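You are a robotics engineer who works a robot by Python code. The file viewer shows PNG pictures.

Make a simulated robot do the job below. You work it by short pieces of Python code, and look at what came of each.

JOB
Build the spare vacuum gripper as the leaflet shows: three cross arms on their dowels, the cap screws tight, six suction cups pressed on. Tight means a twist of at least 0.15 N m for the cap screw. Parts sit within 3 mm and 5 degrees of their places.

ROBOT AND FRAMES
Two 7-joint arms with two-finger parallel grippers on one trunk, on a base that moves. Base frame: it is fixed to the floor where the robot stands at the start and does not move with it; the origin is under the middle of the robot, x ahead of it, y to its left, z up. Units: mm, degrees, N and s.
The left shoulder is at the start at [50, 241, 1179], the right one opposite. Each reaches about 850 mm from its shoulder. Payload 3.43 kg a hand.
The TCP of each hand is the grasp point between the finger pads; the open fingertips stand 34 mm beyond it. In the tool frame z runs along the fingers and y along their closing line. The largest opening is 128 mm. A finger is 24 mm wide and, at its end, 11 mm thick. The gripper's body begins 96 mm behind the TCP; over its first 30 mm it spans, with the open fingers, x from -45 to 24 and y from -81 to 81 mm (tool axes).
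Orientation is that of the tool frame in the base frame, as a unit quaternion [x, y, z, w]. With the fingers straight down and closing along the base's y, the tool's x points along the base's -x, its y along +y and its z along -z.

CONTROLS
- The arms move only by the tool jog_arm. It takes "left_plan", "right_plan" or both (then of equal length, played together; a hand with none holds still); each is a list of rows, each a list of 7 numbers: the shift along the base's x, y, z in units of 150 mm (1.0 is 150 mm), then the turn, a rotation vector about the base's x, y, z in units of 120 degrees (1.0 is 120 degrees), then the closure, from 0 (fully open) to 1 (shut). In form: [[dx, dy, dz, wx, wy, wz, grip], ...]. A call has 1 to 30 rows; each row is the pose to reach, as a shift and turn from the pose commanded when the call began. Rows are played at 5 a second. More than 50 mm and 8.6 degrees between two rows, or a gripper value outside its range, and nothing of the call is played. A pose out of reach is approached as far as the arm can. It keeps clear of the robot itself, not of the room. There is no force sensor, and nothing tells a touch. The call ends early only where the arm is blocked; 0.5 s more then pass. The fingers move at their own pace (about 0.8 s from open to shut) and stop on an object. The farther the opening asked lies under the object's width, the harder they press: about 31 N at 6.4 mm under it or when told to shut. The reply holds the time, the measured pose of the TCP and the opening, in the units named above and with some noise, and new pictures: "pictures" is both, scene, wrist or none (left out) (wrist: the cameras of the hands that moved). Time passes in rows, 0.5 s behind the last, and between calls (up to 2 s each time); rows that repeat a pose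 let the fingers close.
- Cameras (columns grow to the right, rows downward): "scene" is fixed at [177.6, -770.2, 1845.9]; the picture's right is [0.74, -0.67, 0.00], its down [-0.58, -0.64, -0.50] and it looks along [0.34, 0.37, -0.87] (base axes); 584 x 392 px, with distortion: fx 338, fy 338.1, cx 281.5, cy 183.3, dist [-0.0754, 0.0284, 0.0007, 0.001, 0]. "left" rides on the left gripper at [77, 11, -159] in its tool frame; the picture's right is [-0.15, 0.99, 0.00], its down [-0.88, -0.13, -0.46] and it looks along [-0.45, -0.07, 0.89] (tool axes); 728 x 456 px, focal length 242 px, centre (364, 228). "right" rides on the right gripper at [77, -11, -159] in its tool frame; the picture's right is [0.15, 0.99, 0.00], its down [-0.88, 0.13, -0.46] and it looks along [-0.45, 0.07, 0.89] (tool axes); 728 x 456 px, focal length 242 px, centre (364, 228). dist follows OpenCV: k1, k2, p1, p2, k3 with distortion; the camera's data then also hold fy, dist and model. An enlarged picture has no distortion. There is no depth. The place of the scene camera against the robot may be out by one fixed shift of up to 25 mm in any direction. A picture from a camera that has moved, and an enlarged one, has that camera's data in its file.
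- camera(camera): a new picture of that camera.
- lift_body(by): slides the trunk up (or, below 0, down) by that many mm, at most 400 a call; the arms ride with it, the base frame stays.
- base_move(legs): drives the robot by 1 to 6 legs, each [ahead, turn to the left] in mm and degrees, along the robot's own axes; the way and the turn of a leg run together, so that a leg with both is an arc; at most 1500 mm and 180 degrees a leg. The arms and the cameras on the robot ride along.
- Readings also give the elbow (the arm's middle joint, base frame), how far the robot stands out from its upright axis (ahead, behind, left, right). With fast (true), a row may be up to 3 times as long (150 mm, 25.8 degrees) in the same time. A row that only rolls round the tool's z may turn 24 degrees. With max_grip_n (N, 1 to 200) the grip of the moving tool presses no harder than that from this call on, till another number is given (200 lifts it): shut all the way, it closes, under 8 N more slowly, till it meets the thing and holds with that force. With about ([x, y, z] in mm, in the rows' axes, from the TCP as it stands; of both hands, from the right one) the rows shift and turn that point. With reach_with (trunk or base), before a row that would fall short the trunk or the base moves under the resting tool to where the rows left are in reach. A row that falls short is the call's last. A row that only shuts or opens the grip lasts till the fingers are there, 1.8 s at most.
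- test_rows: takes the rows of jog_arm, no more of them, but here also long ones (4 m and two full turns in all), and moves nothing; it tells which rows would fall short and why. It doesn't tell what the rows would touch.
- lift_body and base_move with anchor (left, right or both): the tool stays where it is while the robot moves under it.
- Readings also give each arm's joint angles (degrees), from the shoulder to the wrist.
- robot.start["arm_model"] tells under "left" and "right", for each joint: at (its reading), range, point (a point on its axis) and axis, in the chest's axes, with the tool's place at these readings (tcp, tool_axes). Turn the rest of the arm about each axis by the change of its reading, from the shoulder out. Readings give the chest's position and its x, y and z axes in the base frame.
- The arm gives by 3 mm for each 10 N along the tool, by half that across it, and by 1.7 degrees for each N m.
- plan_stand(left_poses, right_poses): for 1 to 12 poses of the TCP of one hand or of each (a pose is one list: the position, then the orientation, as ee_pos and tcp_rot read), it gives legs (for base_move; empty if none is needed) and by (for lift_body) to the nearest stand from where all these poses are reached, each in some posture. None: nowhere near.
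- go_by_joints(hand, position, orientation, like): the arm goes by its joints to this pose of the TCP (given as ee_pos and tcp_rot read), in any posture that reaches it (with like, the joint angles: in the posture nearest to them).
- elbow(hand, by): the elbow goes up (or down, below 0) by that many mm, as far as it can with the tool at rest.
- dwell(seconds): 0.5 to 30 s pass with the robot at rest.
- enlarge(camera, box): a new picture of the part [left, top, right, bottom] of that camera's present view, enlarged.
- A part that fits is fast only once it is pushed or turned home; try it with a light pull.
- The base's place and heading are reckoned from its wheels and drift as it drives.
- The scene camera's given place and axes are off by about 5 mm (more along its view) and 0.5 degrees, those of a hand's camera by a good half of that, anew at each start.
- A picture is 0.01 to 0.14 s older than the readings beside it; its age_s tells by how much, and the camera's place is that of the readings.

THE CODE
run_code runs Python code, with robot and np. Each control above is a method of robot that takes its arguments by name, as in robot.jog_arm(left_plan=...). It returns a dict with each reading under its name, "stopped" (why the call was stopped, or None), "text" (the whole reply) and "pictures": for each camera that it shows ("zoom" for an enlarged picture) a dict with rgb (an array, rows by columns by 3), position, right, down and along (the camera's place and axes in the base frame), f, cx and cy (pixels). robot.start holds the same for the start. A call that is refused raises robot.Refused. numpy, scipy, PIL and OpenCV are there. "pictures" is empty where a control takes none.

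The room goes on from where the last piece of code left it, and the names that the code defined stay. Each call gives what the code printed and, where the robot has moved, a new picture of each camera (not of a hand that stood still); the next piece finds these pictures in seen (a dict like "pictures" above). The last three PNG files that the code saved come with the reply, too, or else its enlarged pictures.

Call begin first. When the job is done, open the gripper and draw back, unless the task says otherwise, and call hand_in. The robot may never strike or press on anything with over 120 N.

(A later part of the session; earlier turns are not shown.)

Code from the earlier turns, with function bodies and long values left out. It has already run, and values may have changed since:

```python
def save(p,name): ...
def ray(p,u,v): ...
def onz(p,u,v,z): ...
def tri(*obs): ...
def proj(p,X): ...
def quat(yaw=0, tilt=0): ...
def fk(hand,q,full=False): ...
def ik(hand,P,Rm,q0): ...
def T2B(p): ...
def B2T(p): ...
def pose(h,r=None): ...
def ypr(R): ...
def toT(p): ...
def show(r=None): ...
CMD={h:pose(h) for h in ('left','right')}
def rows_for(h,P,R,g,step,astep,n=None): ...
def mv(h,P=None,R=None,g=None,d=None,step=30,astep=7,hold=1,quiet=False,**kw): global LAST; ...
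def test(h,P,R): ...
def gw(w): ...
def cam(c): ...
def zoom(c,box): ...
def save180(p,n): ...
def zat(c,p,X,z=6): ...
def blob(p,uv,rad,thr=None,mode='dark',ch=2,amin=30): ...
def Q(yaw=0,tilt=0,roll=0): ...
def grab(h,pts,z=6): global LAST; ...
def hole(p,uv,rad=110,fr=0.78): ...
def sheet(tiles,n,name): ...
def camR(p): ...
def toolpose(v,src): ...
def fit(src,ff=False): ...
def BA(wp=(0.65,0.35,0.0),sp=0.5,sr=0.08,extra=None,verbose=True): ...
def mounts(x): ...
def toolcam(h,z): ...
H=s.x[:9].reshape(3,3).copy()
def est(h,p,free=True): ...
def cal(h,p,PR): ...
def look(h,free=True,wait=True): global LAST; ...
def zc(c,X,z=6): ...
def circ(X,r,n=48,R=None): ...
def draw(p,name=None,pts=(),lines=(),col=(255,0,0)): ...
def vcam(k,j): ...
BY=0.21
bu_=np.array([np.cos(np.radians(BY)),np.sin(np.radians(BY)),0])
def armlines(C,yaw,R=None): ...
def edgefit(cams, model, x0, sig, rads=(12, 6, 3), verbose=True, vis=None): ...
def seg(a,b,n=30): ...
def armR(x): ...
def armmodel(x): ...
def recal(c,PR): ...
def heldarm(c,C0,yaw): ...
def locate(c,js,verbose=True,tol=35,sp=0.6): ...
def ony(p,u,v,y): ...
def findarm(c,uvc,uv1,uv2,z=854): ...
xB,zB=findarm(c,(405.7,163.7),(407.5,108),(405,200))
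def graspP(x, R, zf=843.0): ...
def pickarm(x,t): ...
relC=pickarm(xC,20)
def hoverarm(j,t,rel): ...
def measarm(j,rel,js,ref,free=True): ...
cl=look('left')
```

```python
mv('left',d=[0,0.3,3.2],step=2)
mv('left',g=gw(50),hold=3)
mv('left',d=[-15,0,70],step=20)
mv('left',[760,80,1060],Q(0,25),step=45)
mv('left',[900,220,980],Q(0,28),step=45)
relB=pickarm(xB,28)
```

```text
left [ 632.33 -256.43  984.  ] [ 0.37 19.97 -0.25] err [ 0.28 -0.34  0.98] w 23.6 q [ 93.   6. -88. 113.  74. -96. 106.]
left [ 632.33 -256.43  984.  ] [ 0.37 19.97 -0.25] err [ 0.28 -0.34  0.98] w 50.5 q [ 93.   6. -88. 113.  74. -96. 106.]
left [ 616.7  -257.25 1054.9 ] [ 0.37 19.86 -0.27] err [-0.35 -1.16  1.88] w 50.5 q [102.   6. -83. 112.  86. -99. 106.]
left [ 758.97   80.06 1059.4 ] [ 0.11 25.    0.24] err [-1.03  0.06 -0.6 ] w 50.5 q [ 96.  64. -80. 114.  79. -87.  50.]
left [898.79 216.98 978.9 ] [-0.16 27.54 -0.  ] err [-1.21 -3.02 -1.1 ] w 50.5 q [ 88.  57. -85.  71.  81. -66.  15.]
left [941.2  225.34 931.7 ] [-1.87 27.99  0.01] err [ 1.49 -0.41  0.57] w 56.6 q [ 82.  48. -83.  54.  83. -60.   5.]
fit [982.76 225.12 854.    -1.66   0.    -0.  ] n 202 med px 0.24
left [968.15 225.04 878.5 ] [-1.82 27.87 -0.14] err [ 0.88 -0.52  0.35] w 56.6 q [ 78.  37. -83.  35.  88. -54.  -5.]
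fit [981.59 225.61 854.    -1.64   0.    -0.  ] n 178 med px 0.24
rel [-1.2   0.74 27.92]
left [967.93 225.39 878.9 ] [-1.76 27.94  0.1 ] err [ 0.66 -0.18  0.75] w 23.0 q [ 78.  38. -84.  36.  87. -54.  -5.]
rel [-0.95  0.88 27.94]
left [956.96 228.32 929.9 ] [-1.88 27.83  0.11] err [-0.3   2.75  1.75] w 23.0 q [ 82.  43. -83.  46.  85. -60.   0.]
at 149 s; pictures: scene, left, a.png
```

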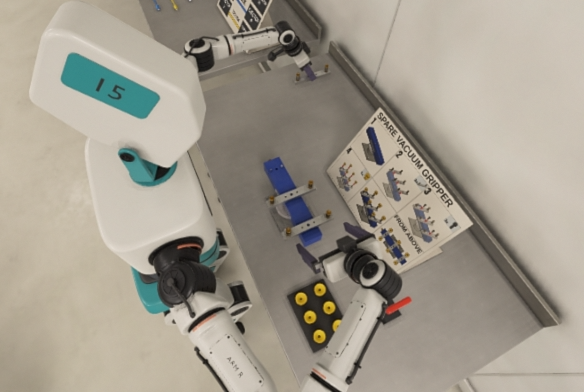

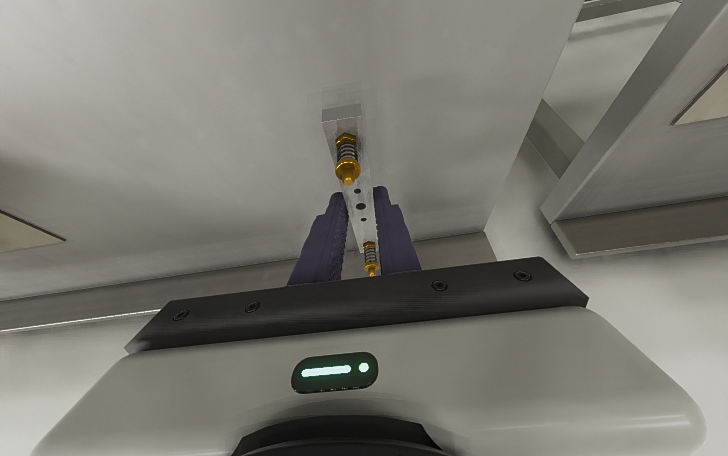

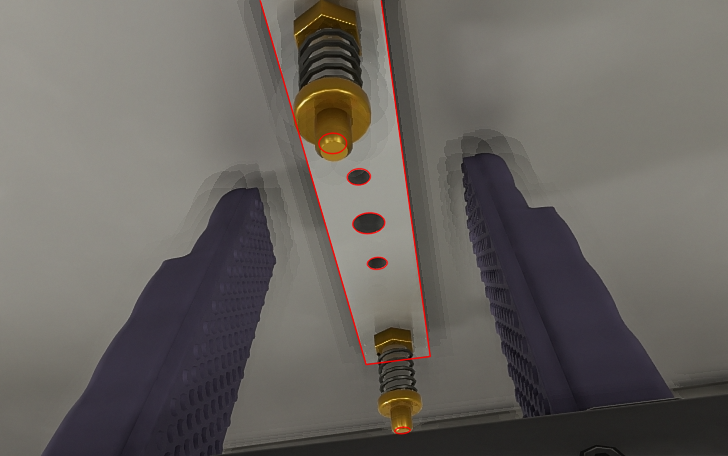

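```python
relB[1]=0.15
mv('right',[645,-370,1070],Q(90,40))
hoverarm(0,28,relB)
def measarm0(rel,free=True):
    cl=look('left',free=free);P,R=cl['PR'];C0=P+R.apply(rel)
    x,zs=heldarm(cl,C0,BY);print('left off',x[:3]-H[0])
    z=zc(cl,H[1]+[0,0,14],4);xr=edgefit([z],armmodel,np.r_[H[1]+[0,0,14.3],BY,0,0],np.array([1,1,.1,.3,.1,.1]),rads=(7,4,2));print('mid arm seen by left',xr[:3]-H[1])
    draw(zs[0],'a.png',lines=armlines(x[:3],0,armR(x)))
    cr=look('right',wait=False);z1=zc(cr,H[1]+[0,0,14],4);z2=zc(cr,x[:3],4.5)
    xr=edgefit([z1],armmodel,np.r_[H[1]+[0,-.3,14.2],BY,0,0],np.array([2,.3,1,.3,.3,.1]),rads=(7,4,2));d=xr[:3]-H[1]-[0,-.3,14.2]
    xh=edgefit([z2],armmodel,np.r_[x[:3]+d,x[3:]],np.array([2,.3,1,.3,.5,.1]),rads=(7,4,2));print('right off',xh[:3]-d-H[0],'refd',d)
    draw(z2,'b.png',lines=armlines(xh[:3],0,armR(xh))+[circ(H[0]+d+sg*19*bu_+[0,0,10],1.5) for sg in (-1,1)])
measarm0(relB)
```

```text
right [ 646.04 -367.93 1069.7 ] [90.02 40.28  0.17] err [ 1.04  2.07 -0.3 ] w 128.0 q [ 110.   67. -100.  118.  128.  -64.  -46.]
left [ 759.71   61.14 1038.5 ] [ 9.69 27.96 -0.01] err [-0.29  1.14 -1.5 ] w 23.0 q [ 95.  61. -84. 118.  71. -87.  67.]
left [ 630.72 -146.22 1038.5 ] [ 0.36 27.79 -0.21] err [ 0.68 -0.63  1.65] w 23.0 q [  97.   27.  -83.  133.   75. -101.  105.]
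left [ 629.17 -146.31  996.3 ] [ 0.36 27.79 -0.21] err [-0.87 -0.71  0.45] w 23.0 q [ 93.  27. -88. 135.  67. -99. 106.]
fit [ 644.36 -145.64  971.14    0.41    0.4     0.  ] n 222 med px 0.3
left off [ 0.36 -0.25 27.51]
fit [ 644.03 -256.2   957.99    0.16   -0.     -0.  ] n 169 med px 0.24
mid arm seen by left [-0.39 -0.4  14.3 ]
fit [ 644.47 -256.1   957.8     0.22   -0.15   -0.01] n 200 med px 0.24
fit [ 645.49 -145.62  970.56    0.4     0.14    0.  ] n 130 med px 0.24
right off [ 1.44 -0.23 27.01] refd [ 0.05 -0.   -0.09]
at 156 s; pictures: scene, right, left, a.png, b.png
```

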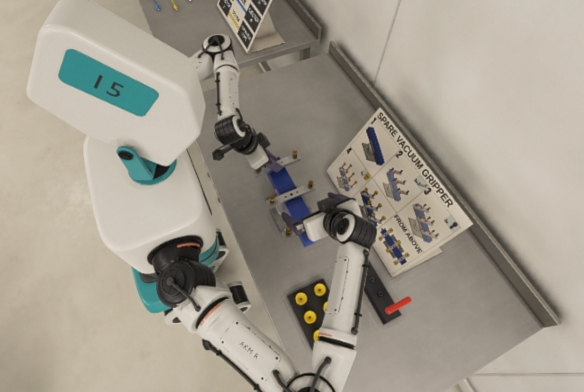

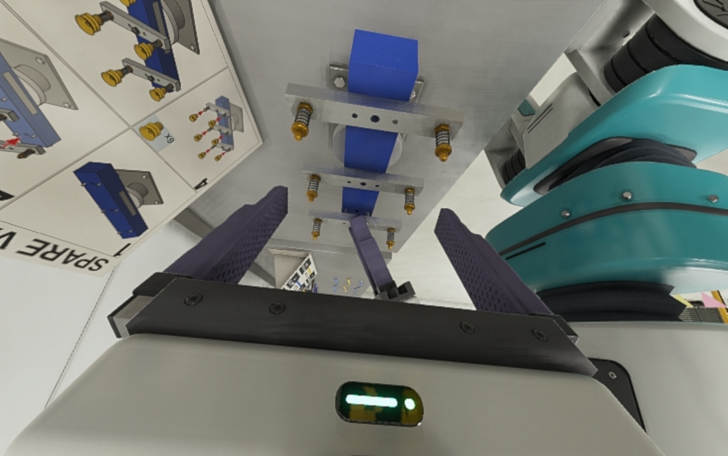

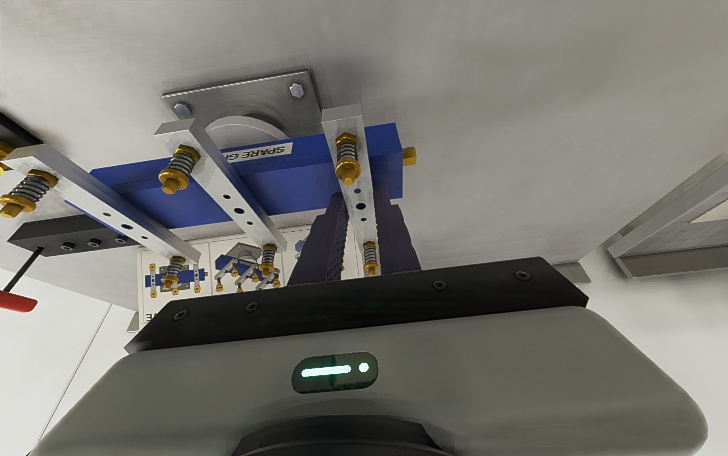

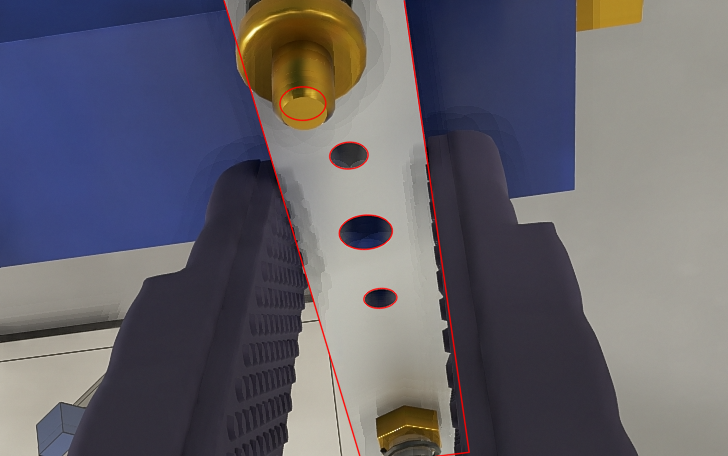

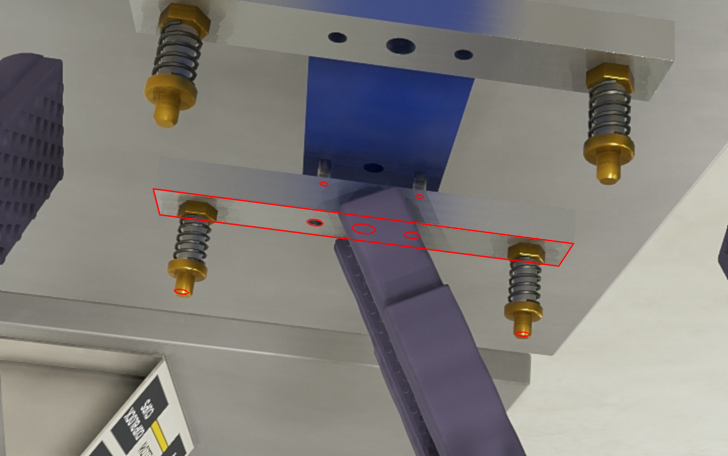

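```python
mv('left',d=[-1.0,0.2,-1.5],step=1.5)
measarm0(relB)
mv('left',d=[0,0,-6],step=1.5)
mv('left',d=[0,0,-8.5],step=1.5)
measarm0(relB,free=False);print(CMD['left'][0])
```

```text
left [ 628.71 -143.93  994.6 ] [ 0.36 27.79 -0.21] err [-0.34  1.46  0.25] w 23.0 q [ 93.  27. -89. 135.  67. -99. 107.]
fit [ 643.44 -144.7   969.6     0.41    0.4     0.01] n 221 med px 0.3
left off [-0.55  0.69 25.97]
fit [ 643.76 -255.76  957.98    0.17    0.     -0.  ] n 169 med px 0.23
mid arm seen by left [-0.66  0.04 14.3 ]
fit [ 644.48 -256.1   957.79    0.21   -0.14   -0.01] n 201 med px 0.25
fit [ 644.81 -144.69  968.85    0.4     0.13    0.  ] n 132 med px 0.21
right off [ 0.75  0.7  25.32] refd [ 0.06 -0.   -0.09]
left [ 629.52 -146.09  989.2 ] [ 0.02 27.89  0.13] err [ 0.48 -0.69  0.85] w 23.0 q [ 92.  26. -90. 135.  65. -98. 107.]
left [ 630.73 -144.95  984.  ] [ 0.02 28.    0.15] err [1.68 0.44 4.15] w 23.0 q [ 92.  27. -91. 135.  65. -98. 107.]
fit [ 644.54 -144.42  958.39    0.3     0.19    0.02] n 221 med px 0.29
left off [ 0.54  0.97 14.76]
fit [ 644.78 -255.18  957.99    0.27    0.     -0.  ] n 171 med px 0.25
mid arm seen by left [ 0.36  0.62 14.3 ]
fit [ 644.19 -256.14  957.81    0.22   -0.15   -0.01] n 199 med px 0.25
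fit [ 644.68 -144.47  957.43    0.27   -0.03    0.02] n 119 med px 0.27
right off [ 0.91  0.95 13.89] refd [-0.23 -0.04 -0.08]
[ 629.05 -145.39  979.85]
at 161 s; pictures: scene, left, a.png, b.png
```

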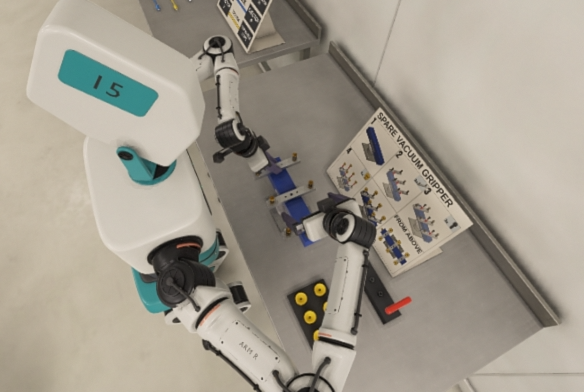

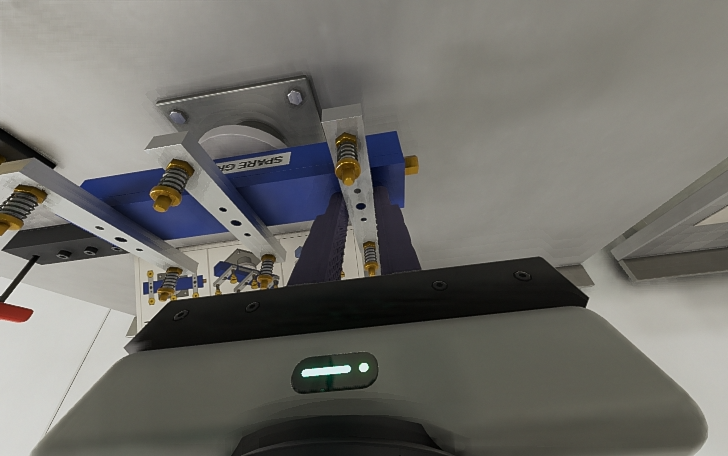

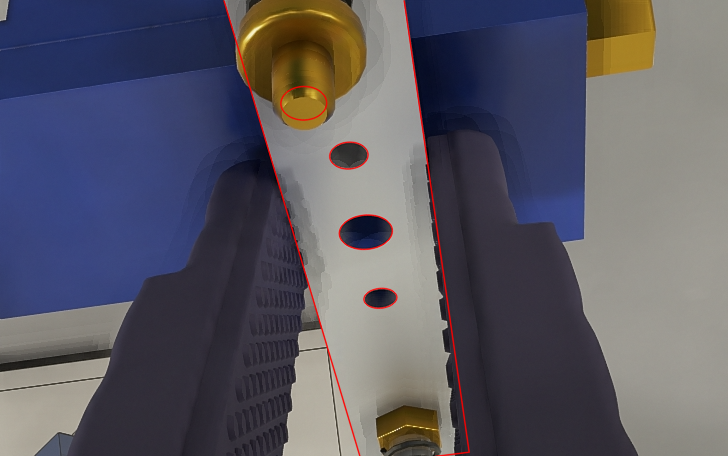

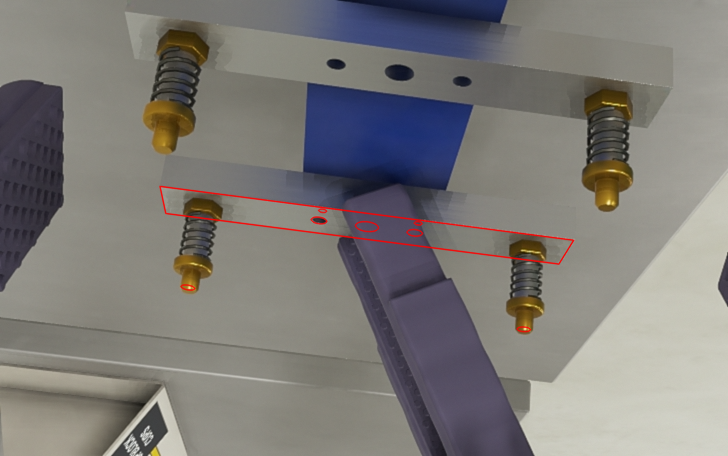

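```python
mv('left',d=[0.3,0.3,3.0],step=2)
mv('left',g=gw(50),hold=3)
mv('left',d=[-15,0,80],step=20)
mv('left',[645,40,1075],Q(-90,40),g=0.0)
mv('right',[680,-500,1100],Q(0,0))
c1=look('right');save(c1,'a.png')
```

```text
left [ 630.82 -144.92  984.  ] [ 0.05 28.01  0.02] err [1.48 0.17 1.15] w 23.0 q [ 92.  27. -91. 135.  65. -98. 107.]
left [ 629.88 -143.65  983.5 ] [ 0.05 28.01  0.02] err [0.53 1.44 0.65] w 50.2 q [ 92.  27. -91. 135.  64. -97. 107.]
left [ 614.82 -145.55 1062.6 ] [ 0.05 28.01  0.02] err [ 0.47 -0.46 -0.25] w 50.2 q [ 104.   26.  -82.  135.   82. -100.  107.]
left [ 644.96   41.63 1073.8 ] [-90.19  40.4    0.  ] err [-0.04  1.63 -1.2 ] w 127.9 q [ 82.  79. -70. 110. 128. -81. -58.]
right [ 677.44 -499.61 1099.7 ] [-0.33  0.11  0.02] err [-2.56  0.39 -0.3 ] w 128.0 q [ 129.   56. -112.  106.  113.  -95.   47.]
at 171 s; pictures: scene, right, left, a.png
```

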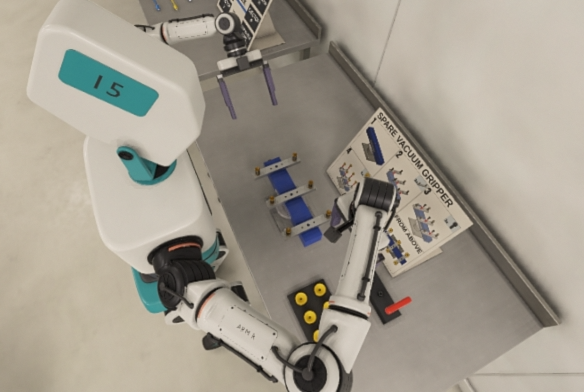

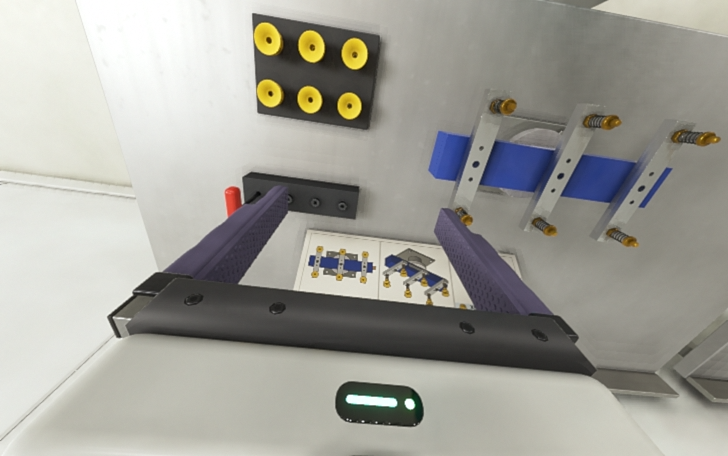

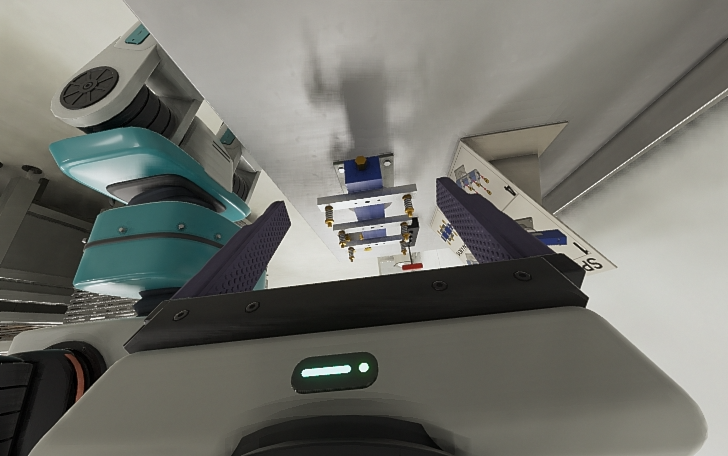

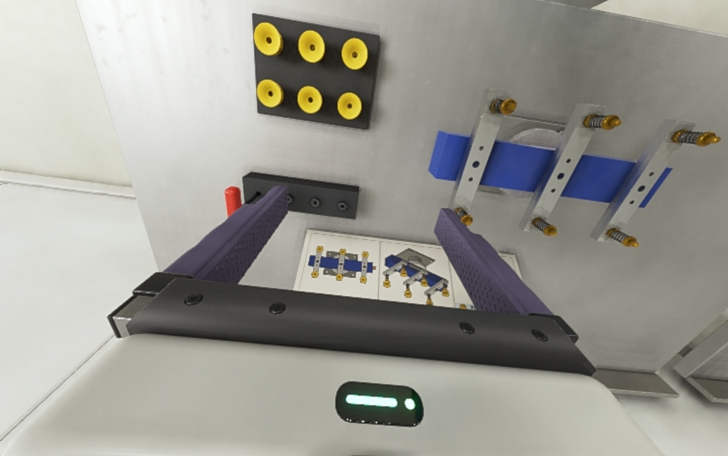

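```python
SV=[]
for P,a in (([660,-600,1060],(0,15)),([830,-600,1075],(0,0)),([760,-520,1060],(-70,15))):
    mv('right',P,Q(*a));c=look('right')
    SV.append((c,zc(c,[760,-550,885],5),zc(c,[755,-650,940],2.6)))
sheet([np.asarray(v[1]['rgb']) for v in SV],2,'a.png');sheet([np.asarray(v[2]['rgb']) for v in SV],2,'b.png')
```

```text
right [ 660.23 -600.64 1060.2 ] [ 0.13 15.17 -0.27] err [ 0.23 -0.64  0.2 ] w 128.0 q [ 129.   83. -112.  120.   93.  -90.   37.]
right [ 827.77 -600.18 1074.  ] [0.37 0.21 0.15] err [-2.23 -0.18 -1.  ] w 128.0 q [ 114.   42. -113.   59.  108.  -94.   14.]
right [ 759.6  -520.59 1060.2 ] [-69.94  15.05   0.16] err [-0.4  -0.59  0.2 ] w 128.0 q [ 126.   42. -123.   95.  102.  -88.  115.]
at 178 s; pictures: scene, right, a.png, b.png
```

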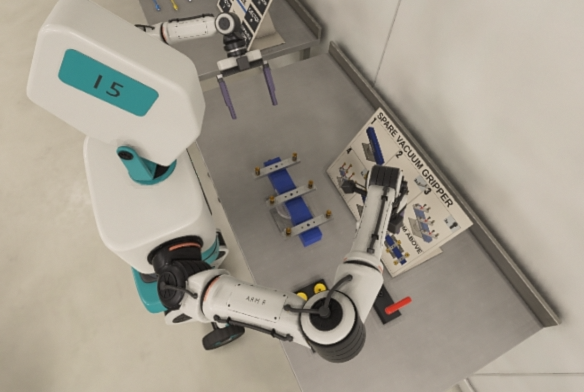

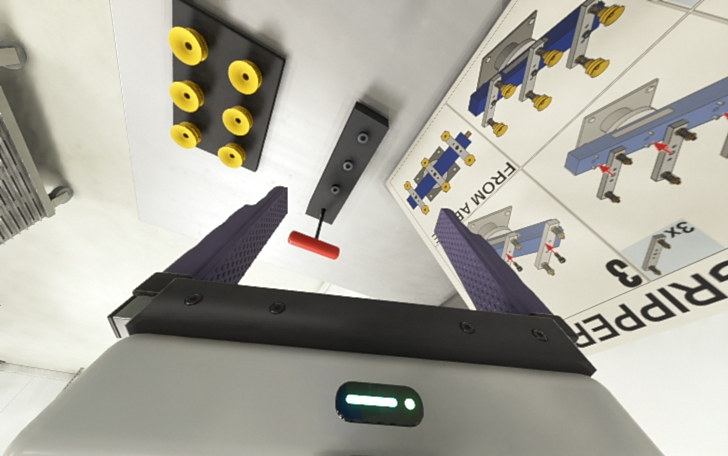

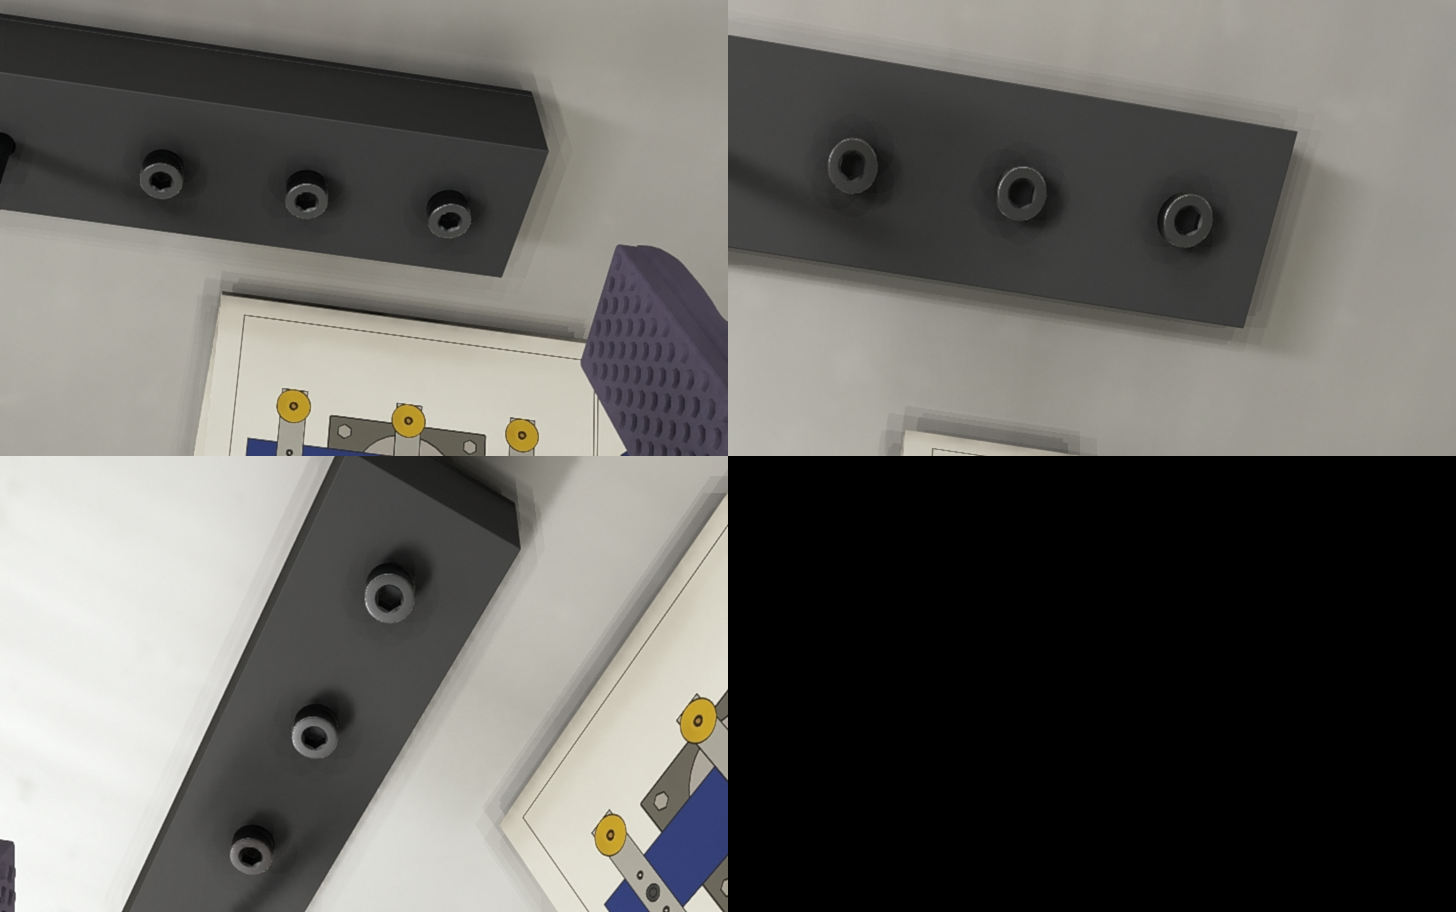

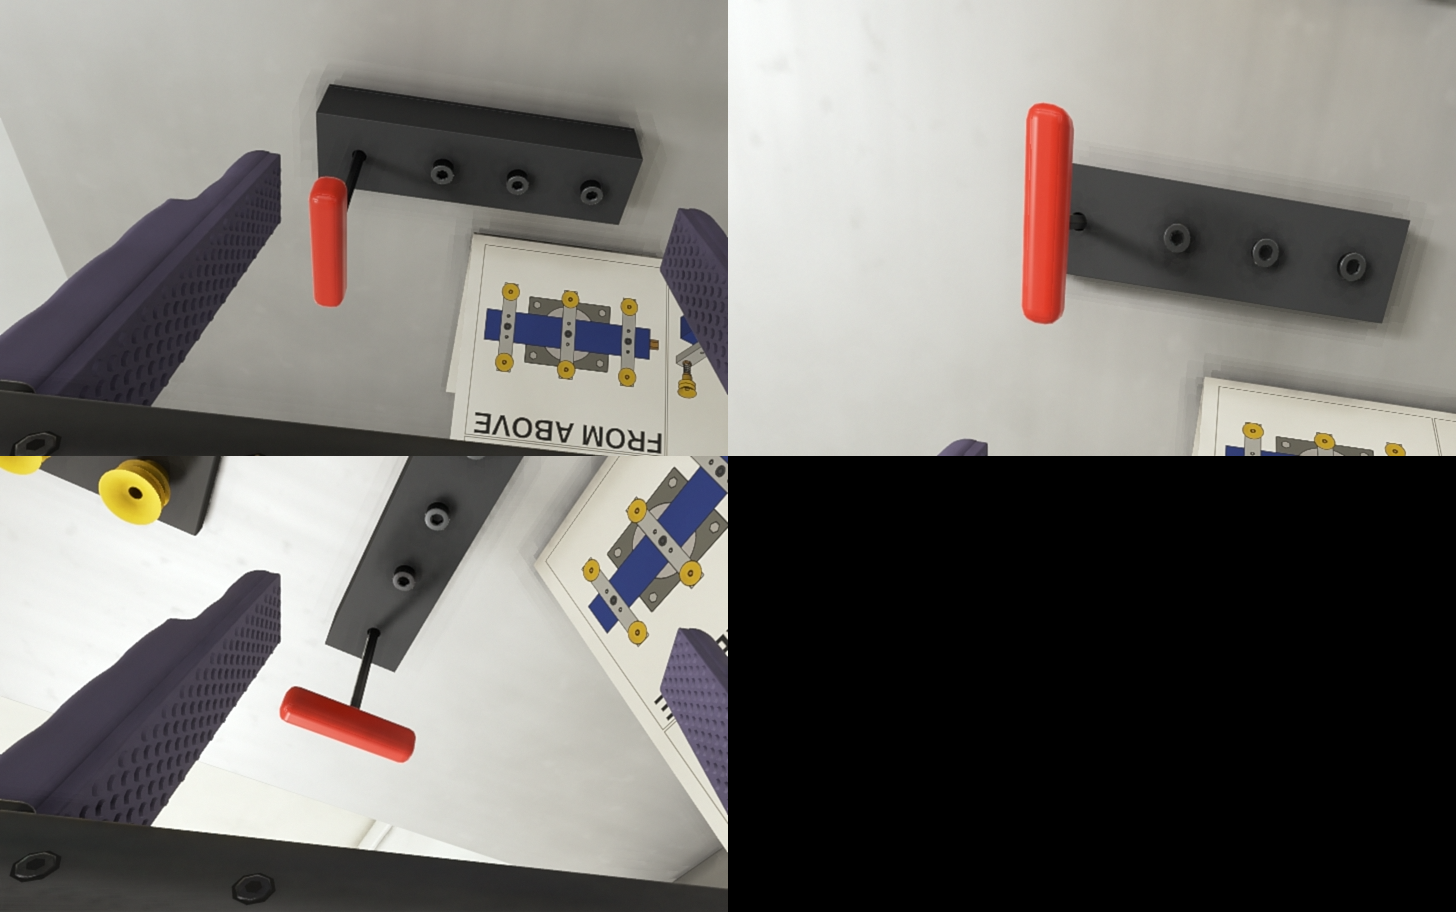

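```python
a,b,cc=[v[1] for v in SV]
SC=[]
for uv in (((450,221),(460.5,220.5),(389.5,142)),((306.5,201),(294.5,193.5),(314.5,281)),((161,181),(124.5,166),(251,399.5))):
    X,e=tri((a,*uv[0]),(b,*uv[1]),(cc,*uv[2]));print(X,e);SC.append(X)
print('block corner',tri((a,548,151),(b,569,131),(b,569,131)),tri((a,502,277),(b,515,328),(cc,521,93)))
def screwmodel(x): return [circ(x[:3],x[3],40)]
for i in range(3):
    x=edgefit([a,b,cc],screwmodel,np.r_[SC[i],6.3],np.array([1,1,1,1.]),rads=(4,3,2));SC[i]=x[:3]
a2,b2,c2=[v[2] for v in SV]
print('key hole',tri((a2,359,156),(b2,350,221),(c2,374,178)))
print('handle mid',tri((a2,328,241),(b2,320,213),(c2,348,268)))
print('ends',tri((a2,328,192),(b2,322,112),(c2,291,248)),tri((a2,329,293),(b2,316,314),(c2,404,289)))
sheet([draw(p,lines=[circ(X,6.3) for X in SC]+[circ(X-[0,0,8],6.3) for X in SC]) for p in (a,cc)],2,'a.png')
```

```text
[ 754.09 -525.32  883.98] [0.68 0.11 0.58]
[ 754.26 -570.29  883.77] [0.52 0.08 0.45]
[ 754.53 -615.37  883.5 ] [0.44 0.2  0.32]
block corner (array([ 729.11, -500.55,  875.34]), array([0.31, 0.16, 0.16])) (array([ 778.8 , -500.6 ,  876.09]), array([0.9 , 0.23, 0.69]))
fit [ 754.17 -525.67  884.04    6.5 ] n 120 med px 0.44
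fit [ 754.3  -570.62  883.76    6.53] n 124 med px 0.47
fit [ 754.44 -615.58  883.63    6.55] n 124 med px 0.48
key hole (array([ 754.57, -665.44,  876.86]), array([0.8 , 0.34, 0.86]))
handle mid (array([ 752.57, -665.64,  957.13]), array([0.49, 0.94, 1.32]))
ends (array([ 720.7 , -665.3 ,  958.92]), array([0.49, 1.5 , 1.52])) (array([ 787.83, -665.41,  957.89]), array([0.23, 0.99, 1.  ]))
at 178 s; pictures: a.png
```

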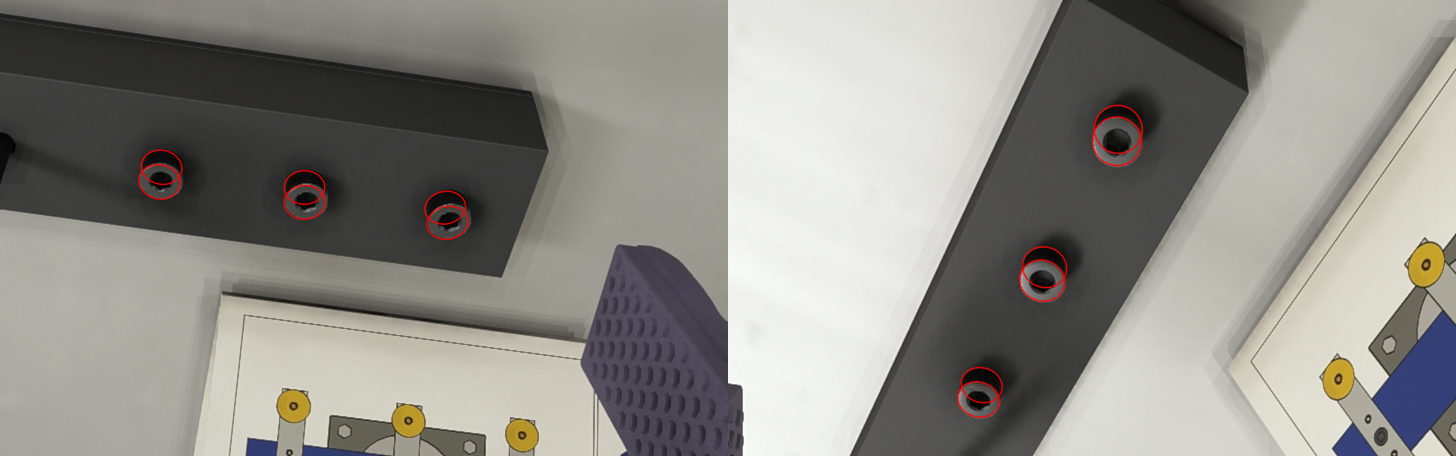

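```python
def screwlines(X): return [circ(X,6.5),circ(np.array(X)-[0,0,8],6.5)]
def fithead(c,X,z=6,rads=(8,4,2),zs=0.02):
    zz=zc(c,X,z);x=edgefit([zz],lambda x:[circ(x,6.45,48)],np.array(X,float),np.array([3,3,zs]),rads=rads,verbose=False);return x,zz
def overscrew(i,yaw):
    X=SC[i]
    mv('right',[X[0],X[1],1030],Q(yaw),g=gw(32))
    mv('right',[X[0],X[1],935],step=25)
    mv('right',[X[0],X[1],922],step=6)
    c=look('right');x,zz=fithead(c,X);print('head',x,'tcp',c['PR'][0],'d',x-c['PR'][0])
    d=x-c['PR'][0]
    mv('right',d=[d[0]*.7,d[1]*.7,911.2-c['PR'][0][2]],step=4)
    c=look('right');x,zz=fithead(c,X);print('head',x,'tcp',c['PR'][0],'d',x-c['PR'][0])
    draw(zz,'a.png',lines=screwlines(x))
overscrew(0,0)
```

```text
right [ 753.41 -525.79 1029.6 ] [ 0.25 -0.04  0.23] err [-0.76 -0.12 -0.4 ] w 32.1 q [ 118.   50. -116.   91.  107.  -86.   36.]
right [ 753.92 -524.78  934.4 ] [ 0.01 -0.13  0.1 ] err [-0.25  0.89 -0.6 ] w 32.1 q [ 109.   50. -120.   92.  102.  -74.   37.]
right [ 753.51 -524.17  921.8 ] [ 0.01 -0.04  0.23] err [-0.66  1.5  -0.2 ] w 32.1 q [ 107.   50. -120.   92.  101.  -73.   37.]
head [ 753.91 -525.44  884.04] tcp [ 754.09 -525.09  922.13] d [ -0.18  -0.35 -38.1 ]
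right [ 754.2  -526.26  910.6 ] [ 0.01 -0.04  0.23] err [ 0.16 -0.35 -0.47] w 32.1 q [ 106.   50. -120.   92.  100.  -72.   37.]
head [ 753.42 -526.25  884.04] tcp [ 754.44 -526.24  910.9 ] d [ -1.02  -0.02 -26.86]
at 185 s; pictures: scene, right, a.png
```

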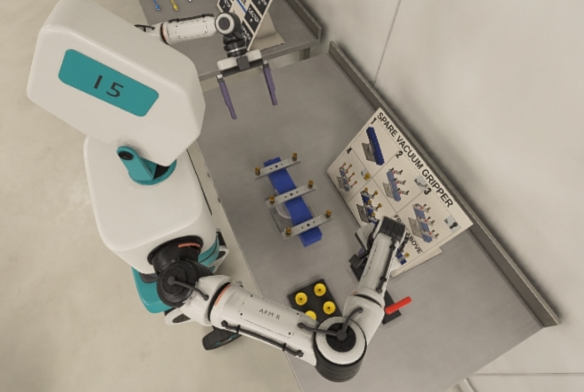

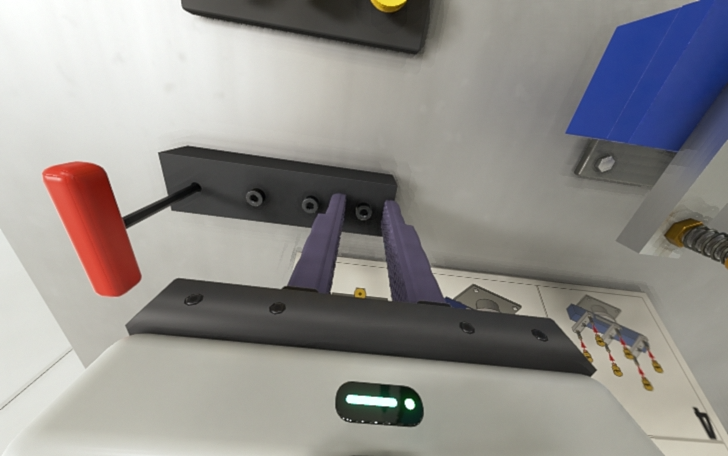

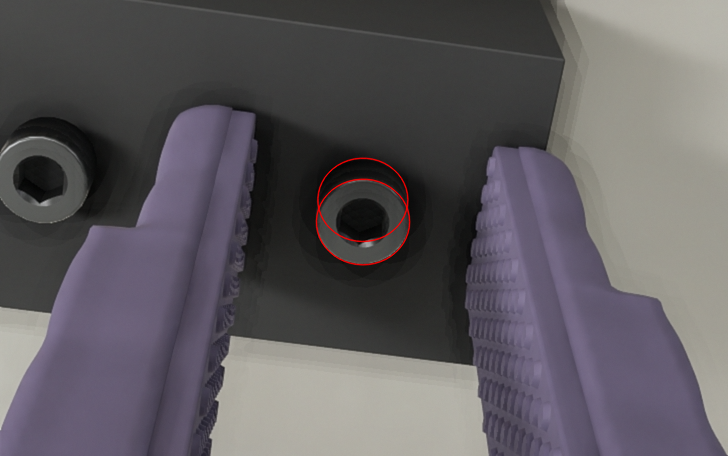

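```python
mv('right',d=[-0.7,0,0])
c=look('right');x,zz=fithead(c,SC[0]);print('d',x-c['PR'][0])
mv('right',g=1.0,hold=3)
mv('right',d=[0,0,45],step=5)
mv('right',[SC[0][0],SC[0][1],1040])
c=look('right');save(zc(c,c['PR'][0]+[0,0,-40],6),'a.png')
```

```text
right [ 752.81 -525.56  911.  ] [0.03 0.21 0.15] err [-0.53  0.35 -0.07] w 32.1 q [ 107.   50. -122.   92.  101.  -71.   37.]
d [  0.36   0.48 -27.19]
right [ 752.72 -525.59  910.9 ] [0.01 0.08 0.24] err [-0.63  0.32 -0.17] w 11.6 q [ 107.   50. -122.   92.  101.  -71.   37.]
right [ 753.   -525.82  955.2 ] [0.03 0.19 0.26] err [-0.34  0.1  -0.87] w 11.6 q [ 111.   51. -119.   93.  103.  -77.   37.]
right [ 754.11 -525.03 1039.1 ] [0.03 0.08 0.24] err [-0.06  0.64 -0.9 ] w 11.6 q [ 119.   50. -116.   90.  108.  -87.   36.]
at 191 s; pictures: scene, right, a.png
```

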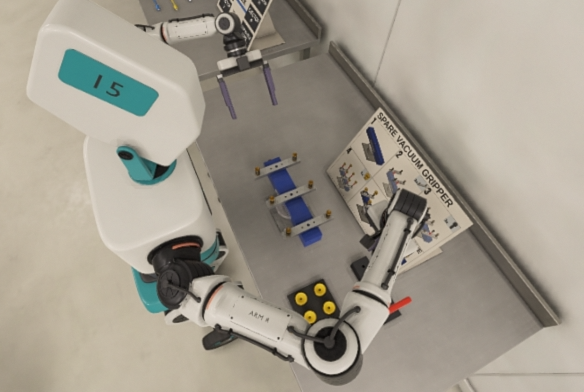

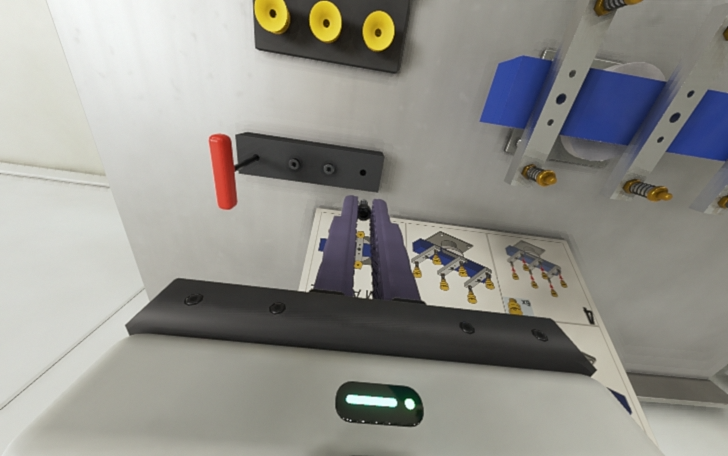

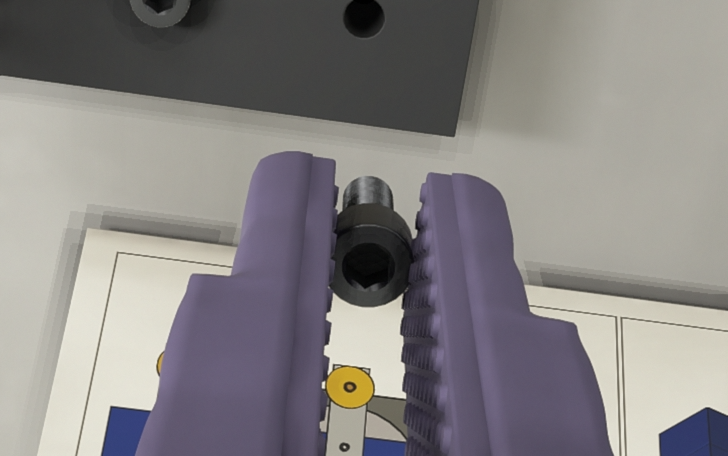

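```python
mv('left',[645,-140,1062],Q(-90,45))
mv('right',[H[2][0],H[2][1],1070],Q(0))
mv('right',[H[2][0],H[2][1],1030],Q(180))
cl=look('left');cr=look('right',wait=False)
Xs=cr['PR'][0]+[0,0,-27]
zl=zc(cl,Xs-[0,0,20],6);draw(zl,'a.png',lines=screwlines(Xs)+[circ(Xs-[0,0,28],4),circ(H[2]+[0,0,14.2],4.5)])
zr=zc(cr,Xs-[0,0,20],6);draw(zr,'b.png',lines=screwlines(Xs)+[circ(Xs-[0,0,28],4),circ(H[2]+[0,0,14.2],4.5)])
```

```text
left [ 646.79 -137.78 1063.8 ] [-90.19  44.94  -0.06] err [1.79 2.22 1.8 ] w 127.9 q [ 85.  58. -76. 120. 116. -61. -33.]
right [ 643.17 -365.29 1068.2 ] [0.01 0.08 0.24] err [-1.67  0.91 -1.8 ] w 11.6 q [ 126.   39. -110.  114.  117.  -83.   68.]
right [ 644.62 -365.87 1030.4 ] [-179.99    0.19    0.26] err [-0.22  0.33  0.4 ] w 11.6 q [ 107.   41.  -94.  116.  104.  -91. -106.]
at 201 s; pictures: scene, right, left, a.png, b.png
```

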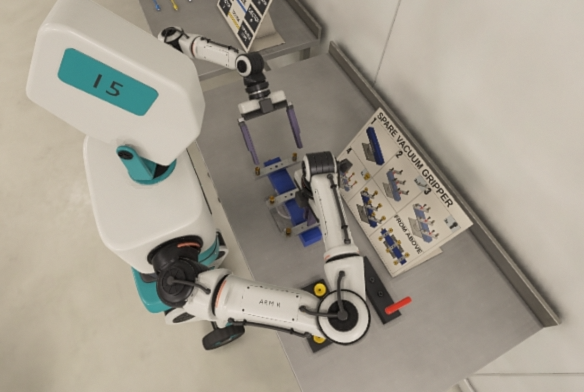

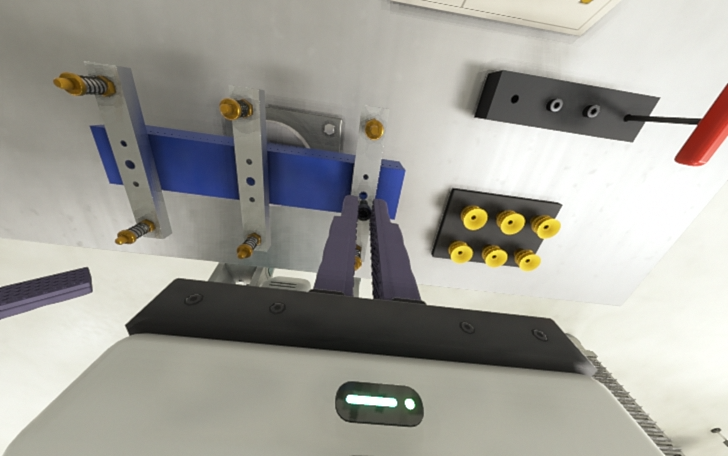

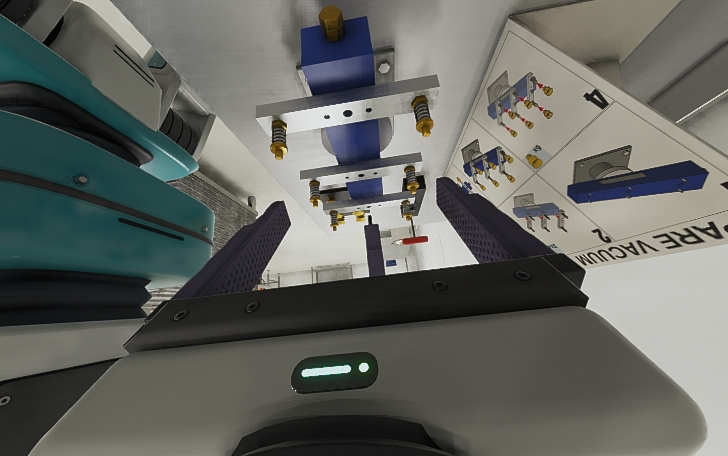

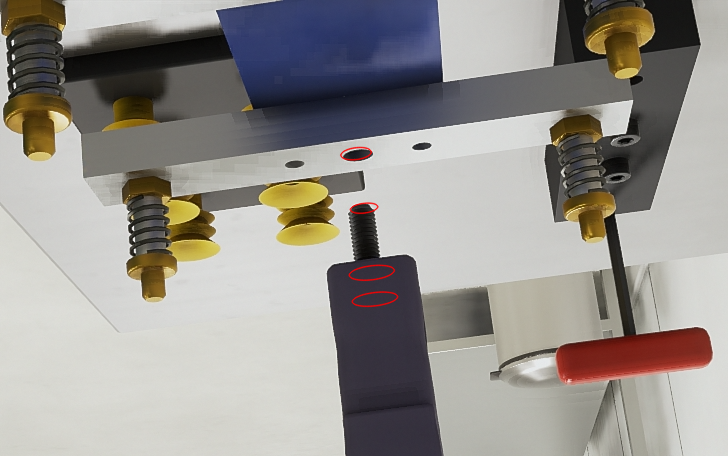

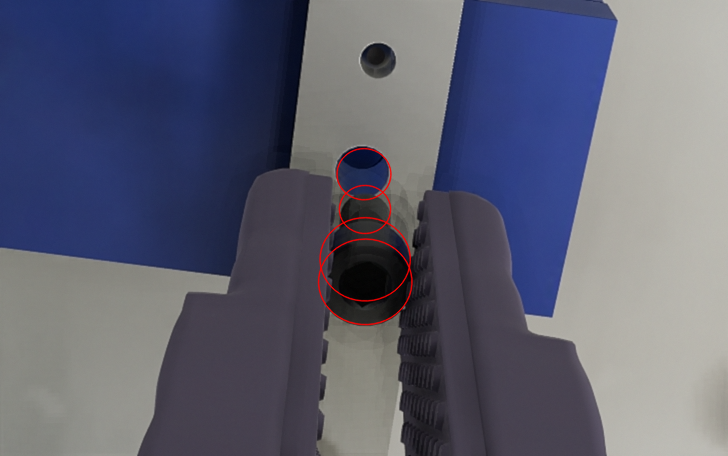

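```python
AC=[H[j]+[0,0,14.2] for j in range(3)]
def refcam(c,j,z=4.5,at=None,verbose=False):
    zz=zc(c,AC[j] if at is None else at,z)
    x=edgefit([zz],armmodel,np.r_[AC[j],BY,0,0],np.array([.8,.8,.5,.5,.1,.1]),rads=(8,4,2),verbose=verbose)
    d=x[:3]-AC[j];return recal(c,(c['PR'][0]-d,c['PR'][1])),d
def silh(c,A,B,r,n=14):
    # two silhouette lines of a cylinder from A to B as seen from camera c
    A=np.array(A,float);B=np.array(B,float);s_=np.cross(B-A,c['position']-A);s_/=np.linalg.norm(s_)
    return [seg(A+sg*r*s_,B+sg*r*s_,n) for sg in (-1,1)]
def measscrew(j,free=True,lo=26,hi=11):
    cr=look('right',free=free);cl=look('left',wait=False)
    cr,dr=refcam(cr,j,5);cl,dl=refcam(cl,j,5.5)
    X0=cr['PR'][0]+[0,0,-27];X,zr=fithead(cr,X0,rads=(5,3,2),zs=0.15)
    zl=zc(cl,X-[0,0,18],6);lo=min(lo,X[2]-AC[j][2]-3.5)
    if lo>hi+2:
        x=edgefit([zl],lambda x:silh(zl,[x[0],X[1],X[2]-hi],[x[0],X[1],X[2]-lo],x[1]),np.array([X[0],3.9]),np.array([3,.15]),rads=(6,4,2),verbose=False)
    else: x=[np.nan,0]
    print('dr',dr,'dl',dl,'| head-hole',X-AC[j],'shank u (left cam)',round(x[0]-AC[j][0],2),'head in tool',cr['PR'][1].inv().apply(X-cr['PR'][0]))
    L=screwlines(X)+[circ(AC[j],4.5)]
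    sheet([draw(zl,lines=L+([] if np.isnan(x[0]) else silh(zl,[x[0],X[1],X[2]-hi],[x[0],X[1],X[2]-lo],x[1]))),draw(zr,lines=L)],2,'a.png')
    return np.array([(X[0] if np.isnan(x[0]) else 0.3*X[0]+0.7*x[0])-AC[j][0],X[1]-AC[j][1],X[2]-AC[j][2]])
mv('right',d=[0.8,0,-13],step=5)
e=measscrew(2);print(e)
```

```text
right [ 644.3 -366.5 1017.6] [179.9    0.21   0.15] err [-1.33 -0.3   0.6 ] w 11.6 q [ 105.   42.  -95.  116.  102.  -90. -106.]
dr [-0.04  0.18 -0.02] dl [ 0.57 -0.25  0.53] | head-hole [-0.1  -0.34 32.75] shank u (left cam) -1.17 head in tool [-0.18 -0.02 27.  ]
[-0.85 -0.34 32.75]
at 203 s; pictures: scene, right, a.png
```

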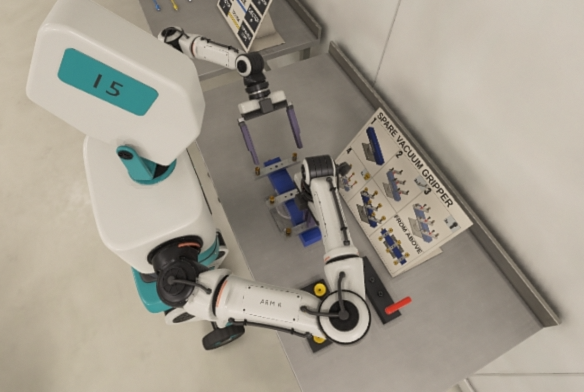

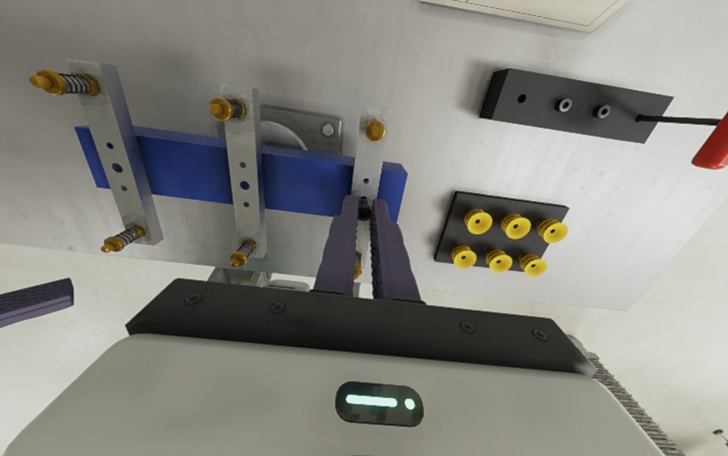

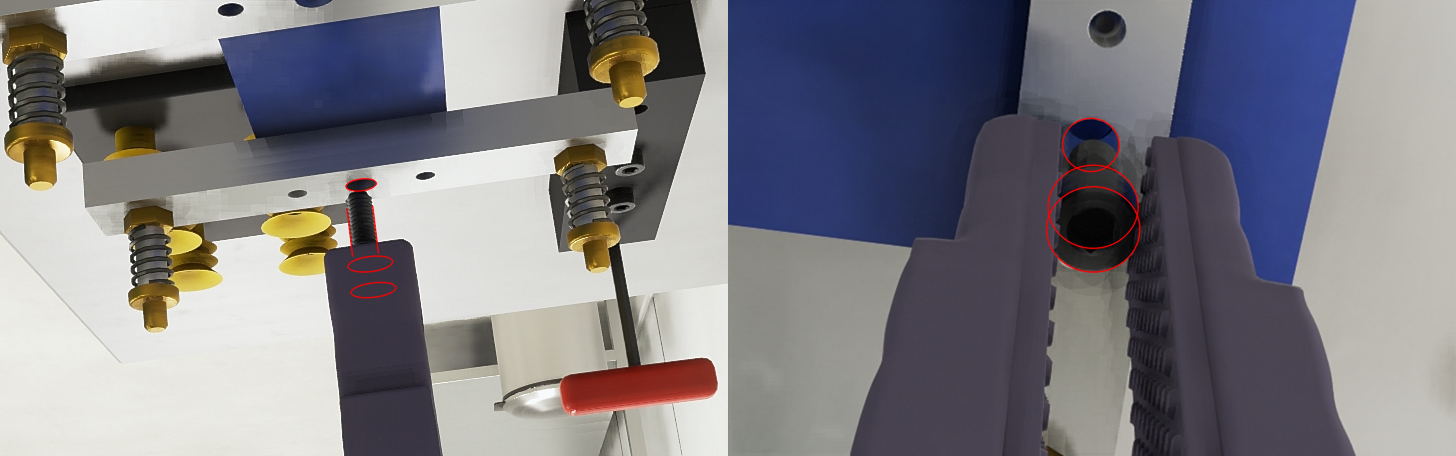

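```python
mv('right',d=[0.9,0.3,-2],step=2)
e=measscrew(2);print(e)
if np.abs(e[:2]).max()<0.8:
    mv('right',d=[-e[0]*.6,-e[1]*.6,-8],step=1.5)
    e=measscrew(2);print(e,CMD['right'][0])
    mv('right',d=[0,0,-9],step=1.5)
    e=measscrew(2,free=False);print(e,CMD['right'][0])
```

```text
right [ 644.53 -364.95 1014.6 ] [179.9    0.21   0.15] err [-2.01  0.95 -0.4 ] w 11.6 q [ 105.   41.  -96.  116.  102.  -89. -106.]
dr [ 0.03  0.55 -0.01] dl [ 0.56 -0.24  0.52] | head-hole [ 0.81  0.41 29.78] shank u (left cam) -0.23 head in tool [-0.18 -0.03 27.  ]
[ 0.08  0.41 29.78]
right [ 646.83 -366.82 1007.5 ] [179.9    0.21   0.15] err [ 0.34 -0.68  0.5 ] w 11.6 q [ 104.   41.  -96.  116.  101.  -89. -106.]
dr [ 0.47 -0.23  0.07] dl [ 0.58 -0.28  0.51] | head-hole [ 1.49  0.31 22.22] shank u (left cam) 0.35 head in tool [-0.16 -0.1  27.  ]
[ 0.69  0.31 22.22] [ 646.49 -366.14 1007.  ]
right [ 646.24 -365.65  999.  ] [179.9    0.43   0.19] err [-0.26  0.49  1.  ] w 11.6 q [ 103.   41.  -96.  117.  100.  -88. -106.]
dr [ 0.48  0.19 -0.  ] dl [ 0.68 -0.26  0.34] | head-hole [ 0.64  0.53 14.11] shank u (left cam) nan head in tool [-0.07 -0.09 27.  ]
[ 0.64  0.53 14.11] [ 646.49 -366.14  998.  ]
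at 208 s; pictures: scene, right, a.png
```

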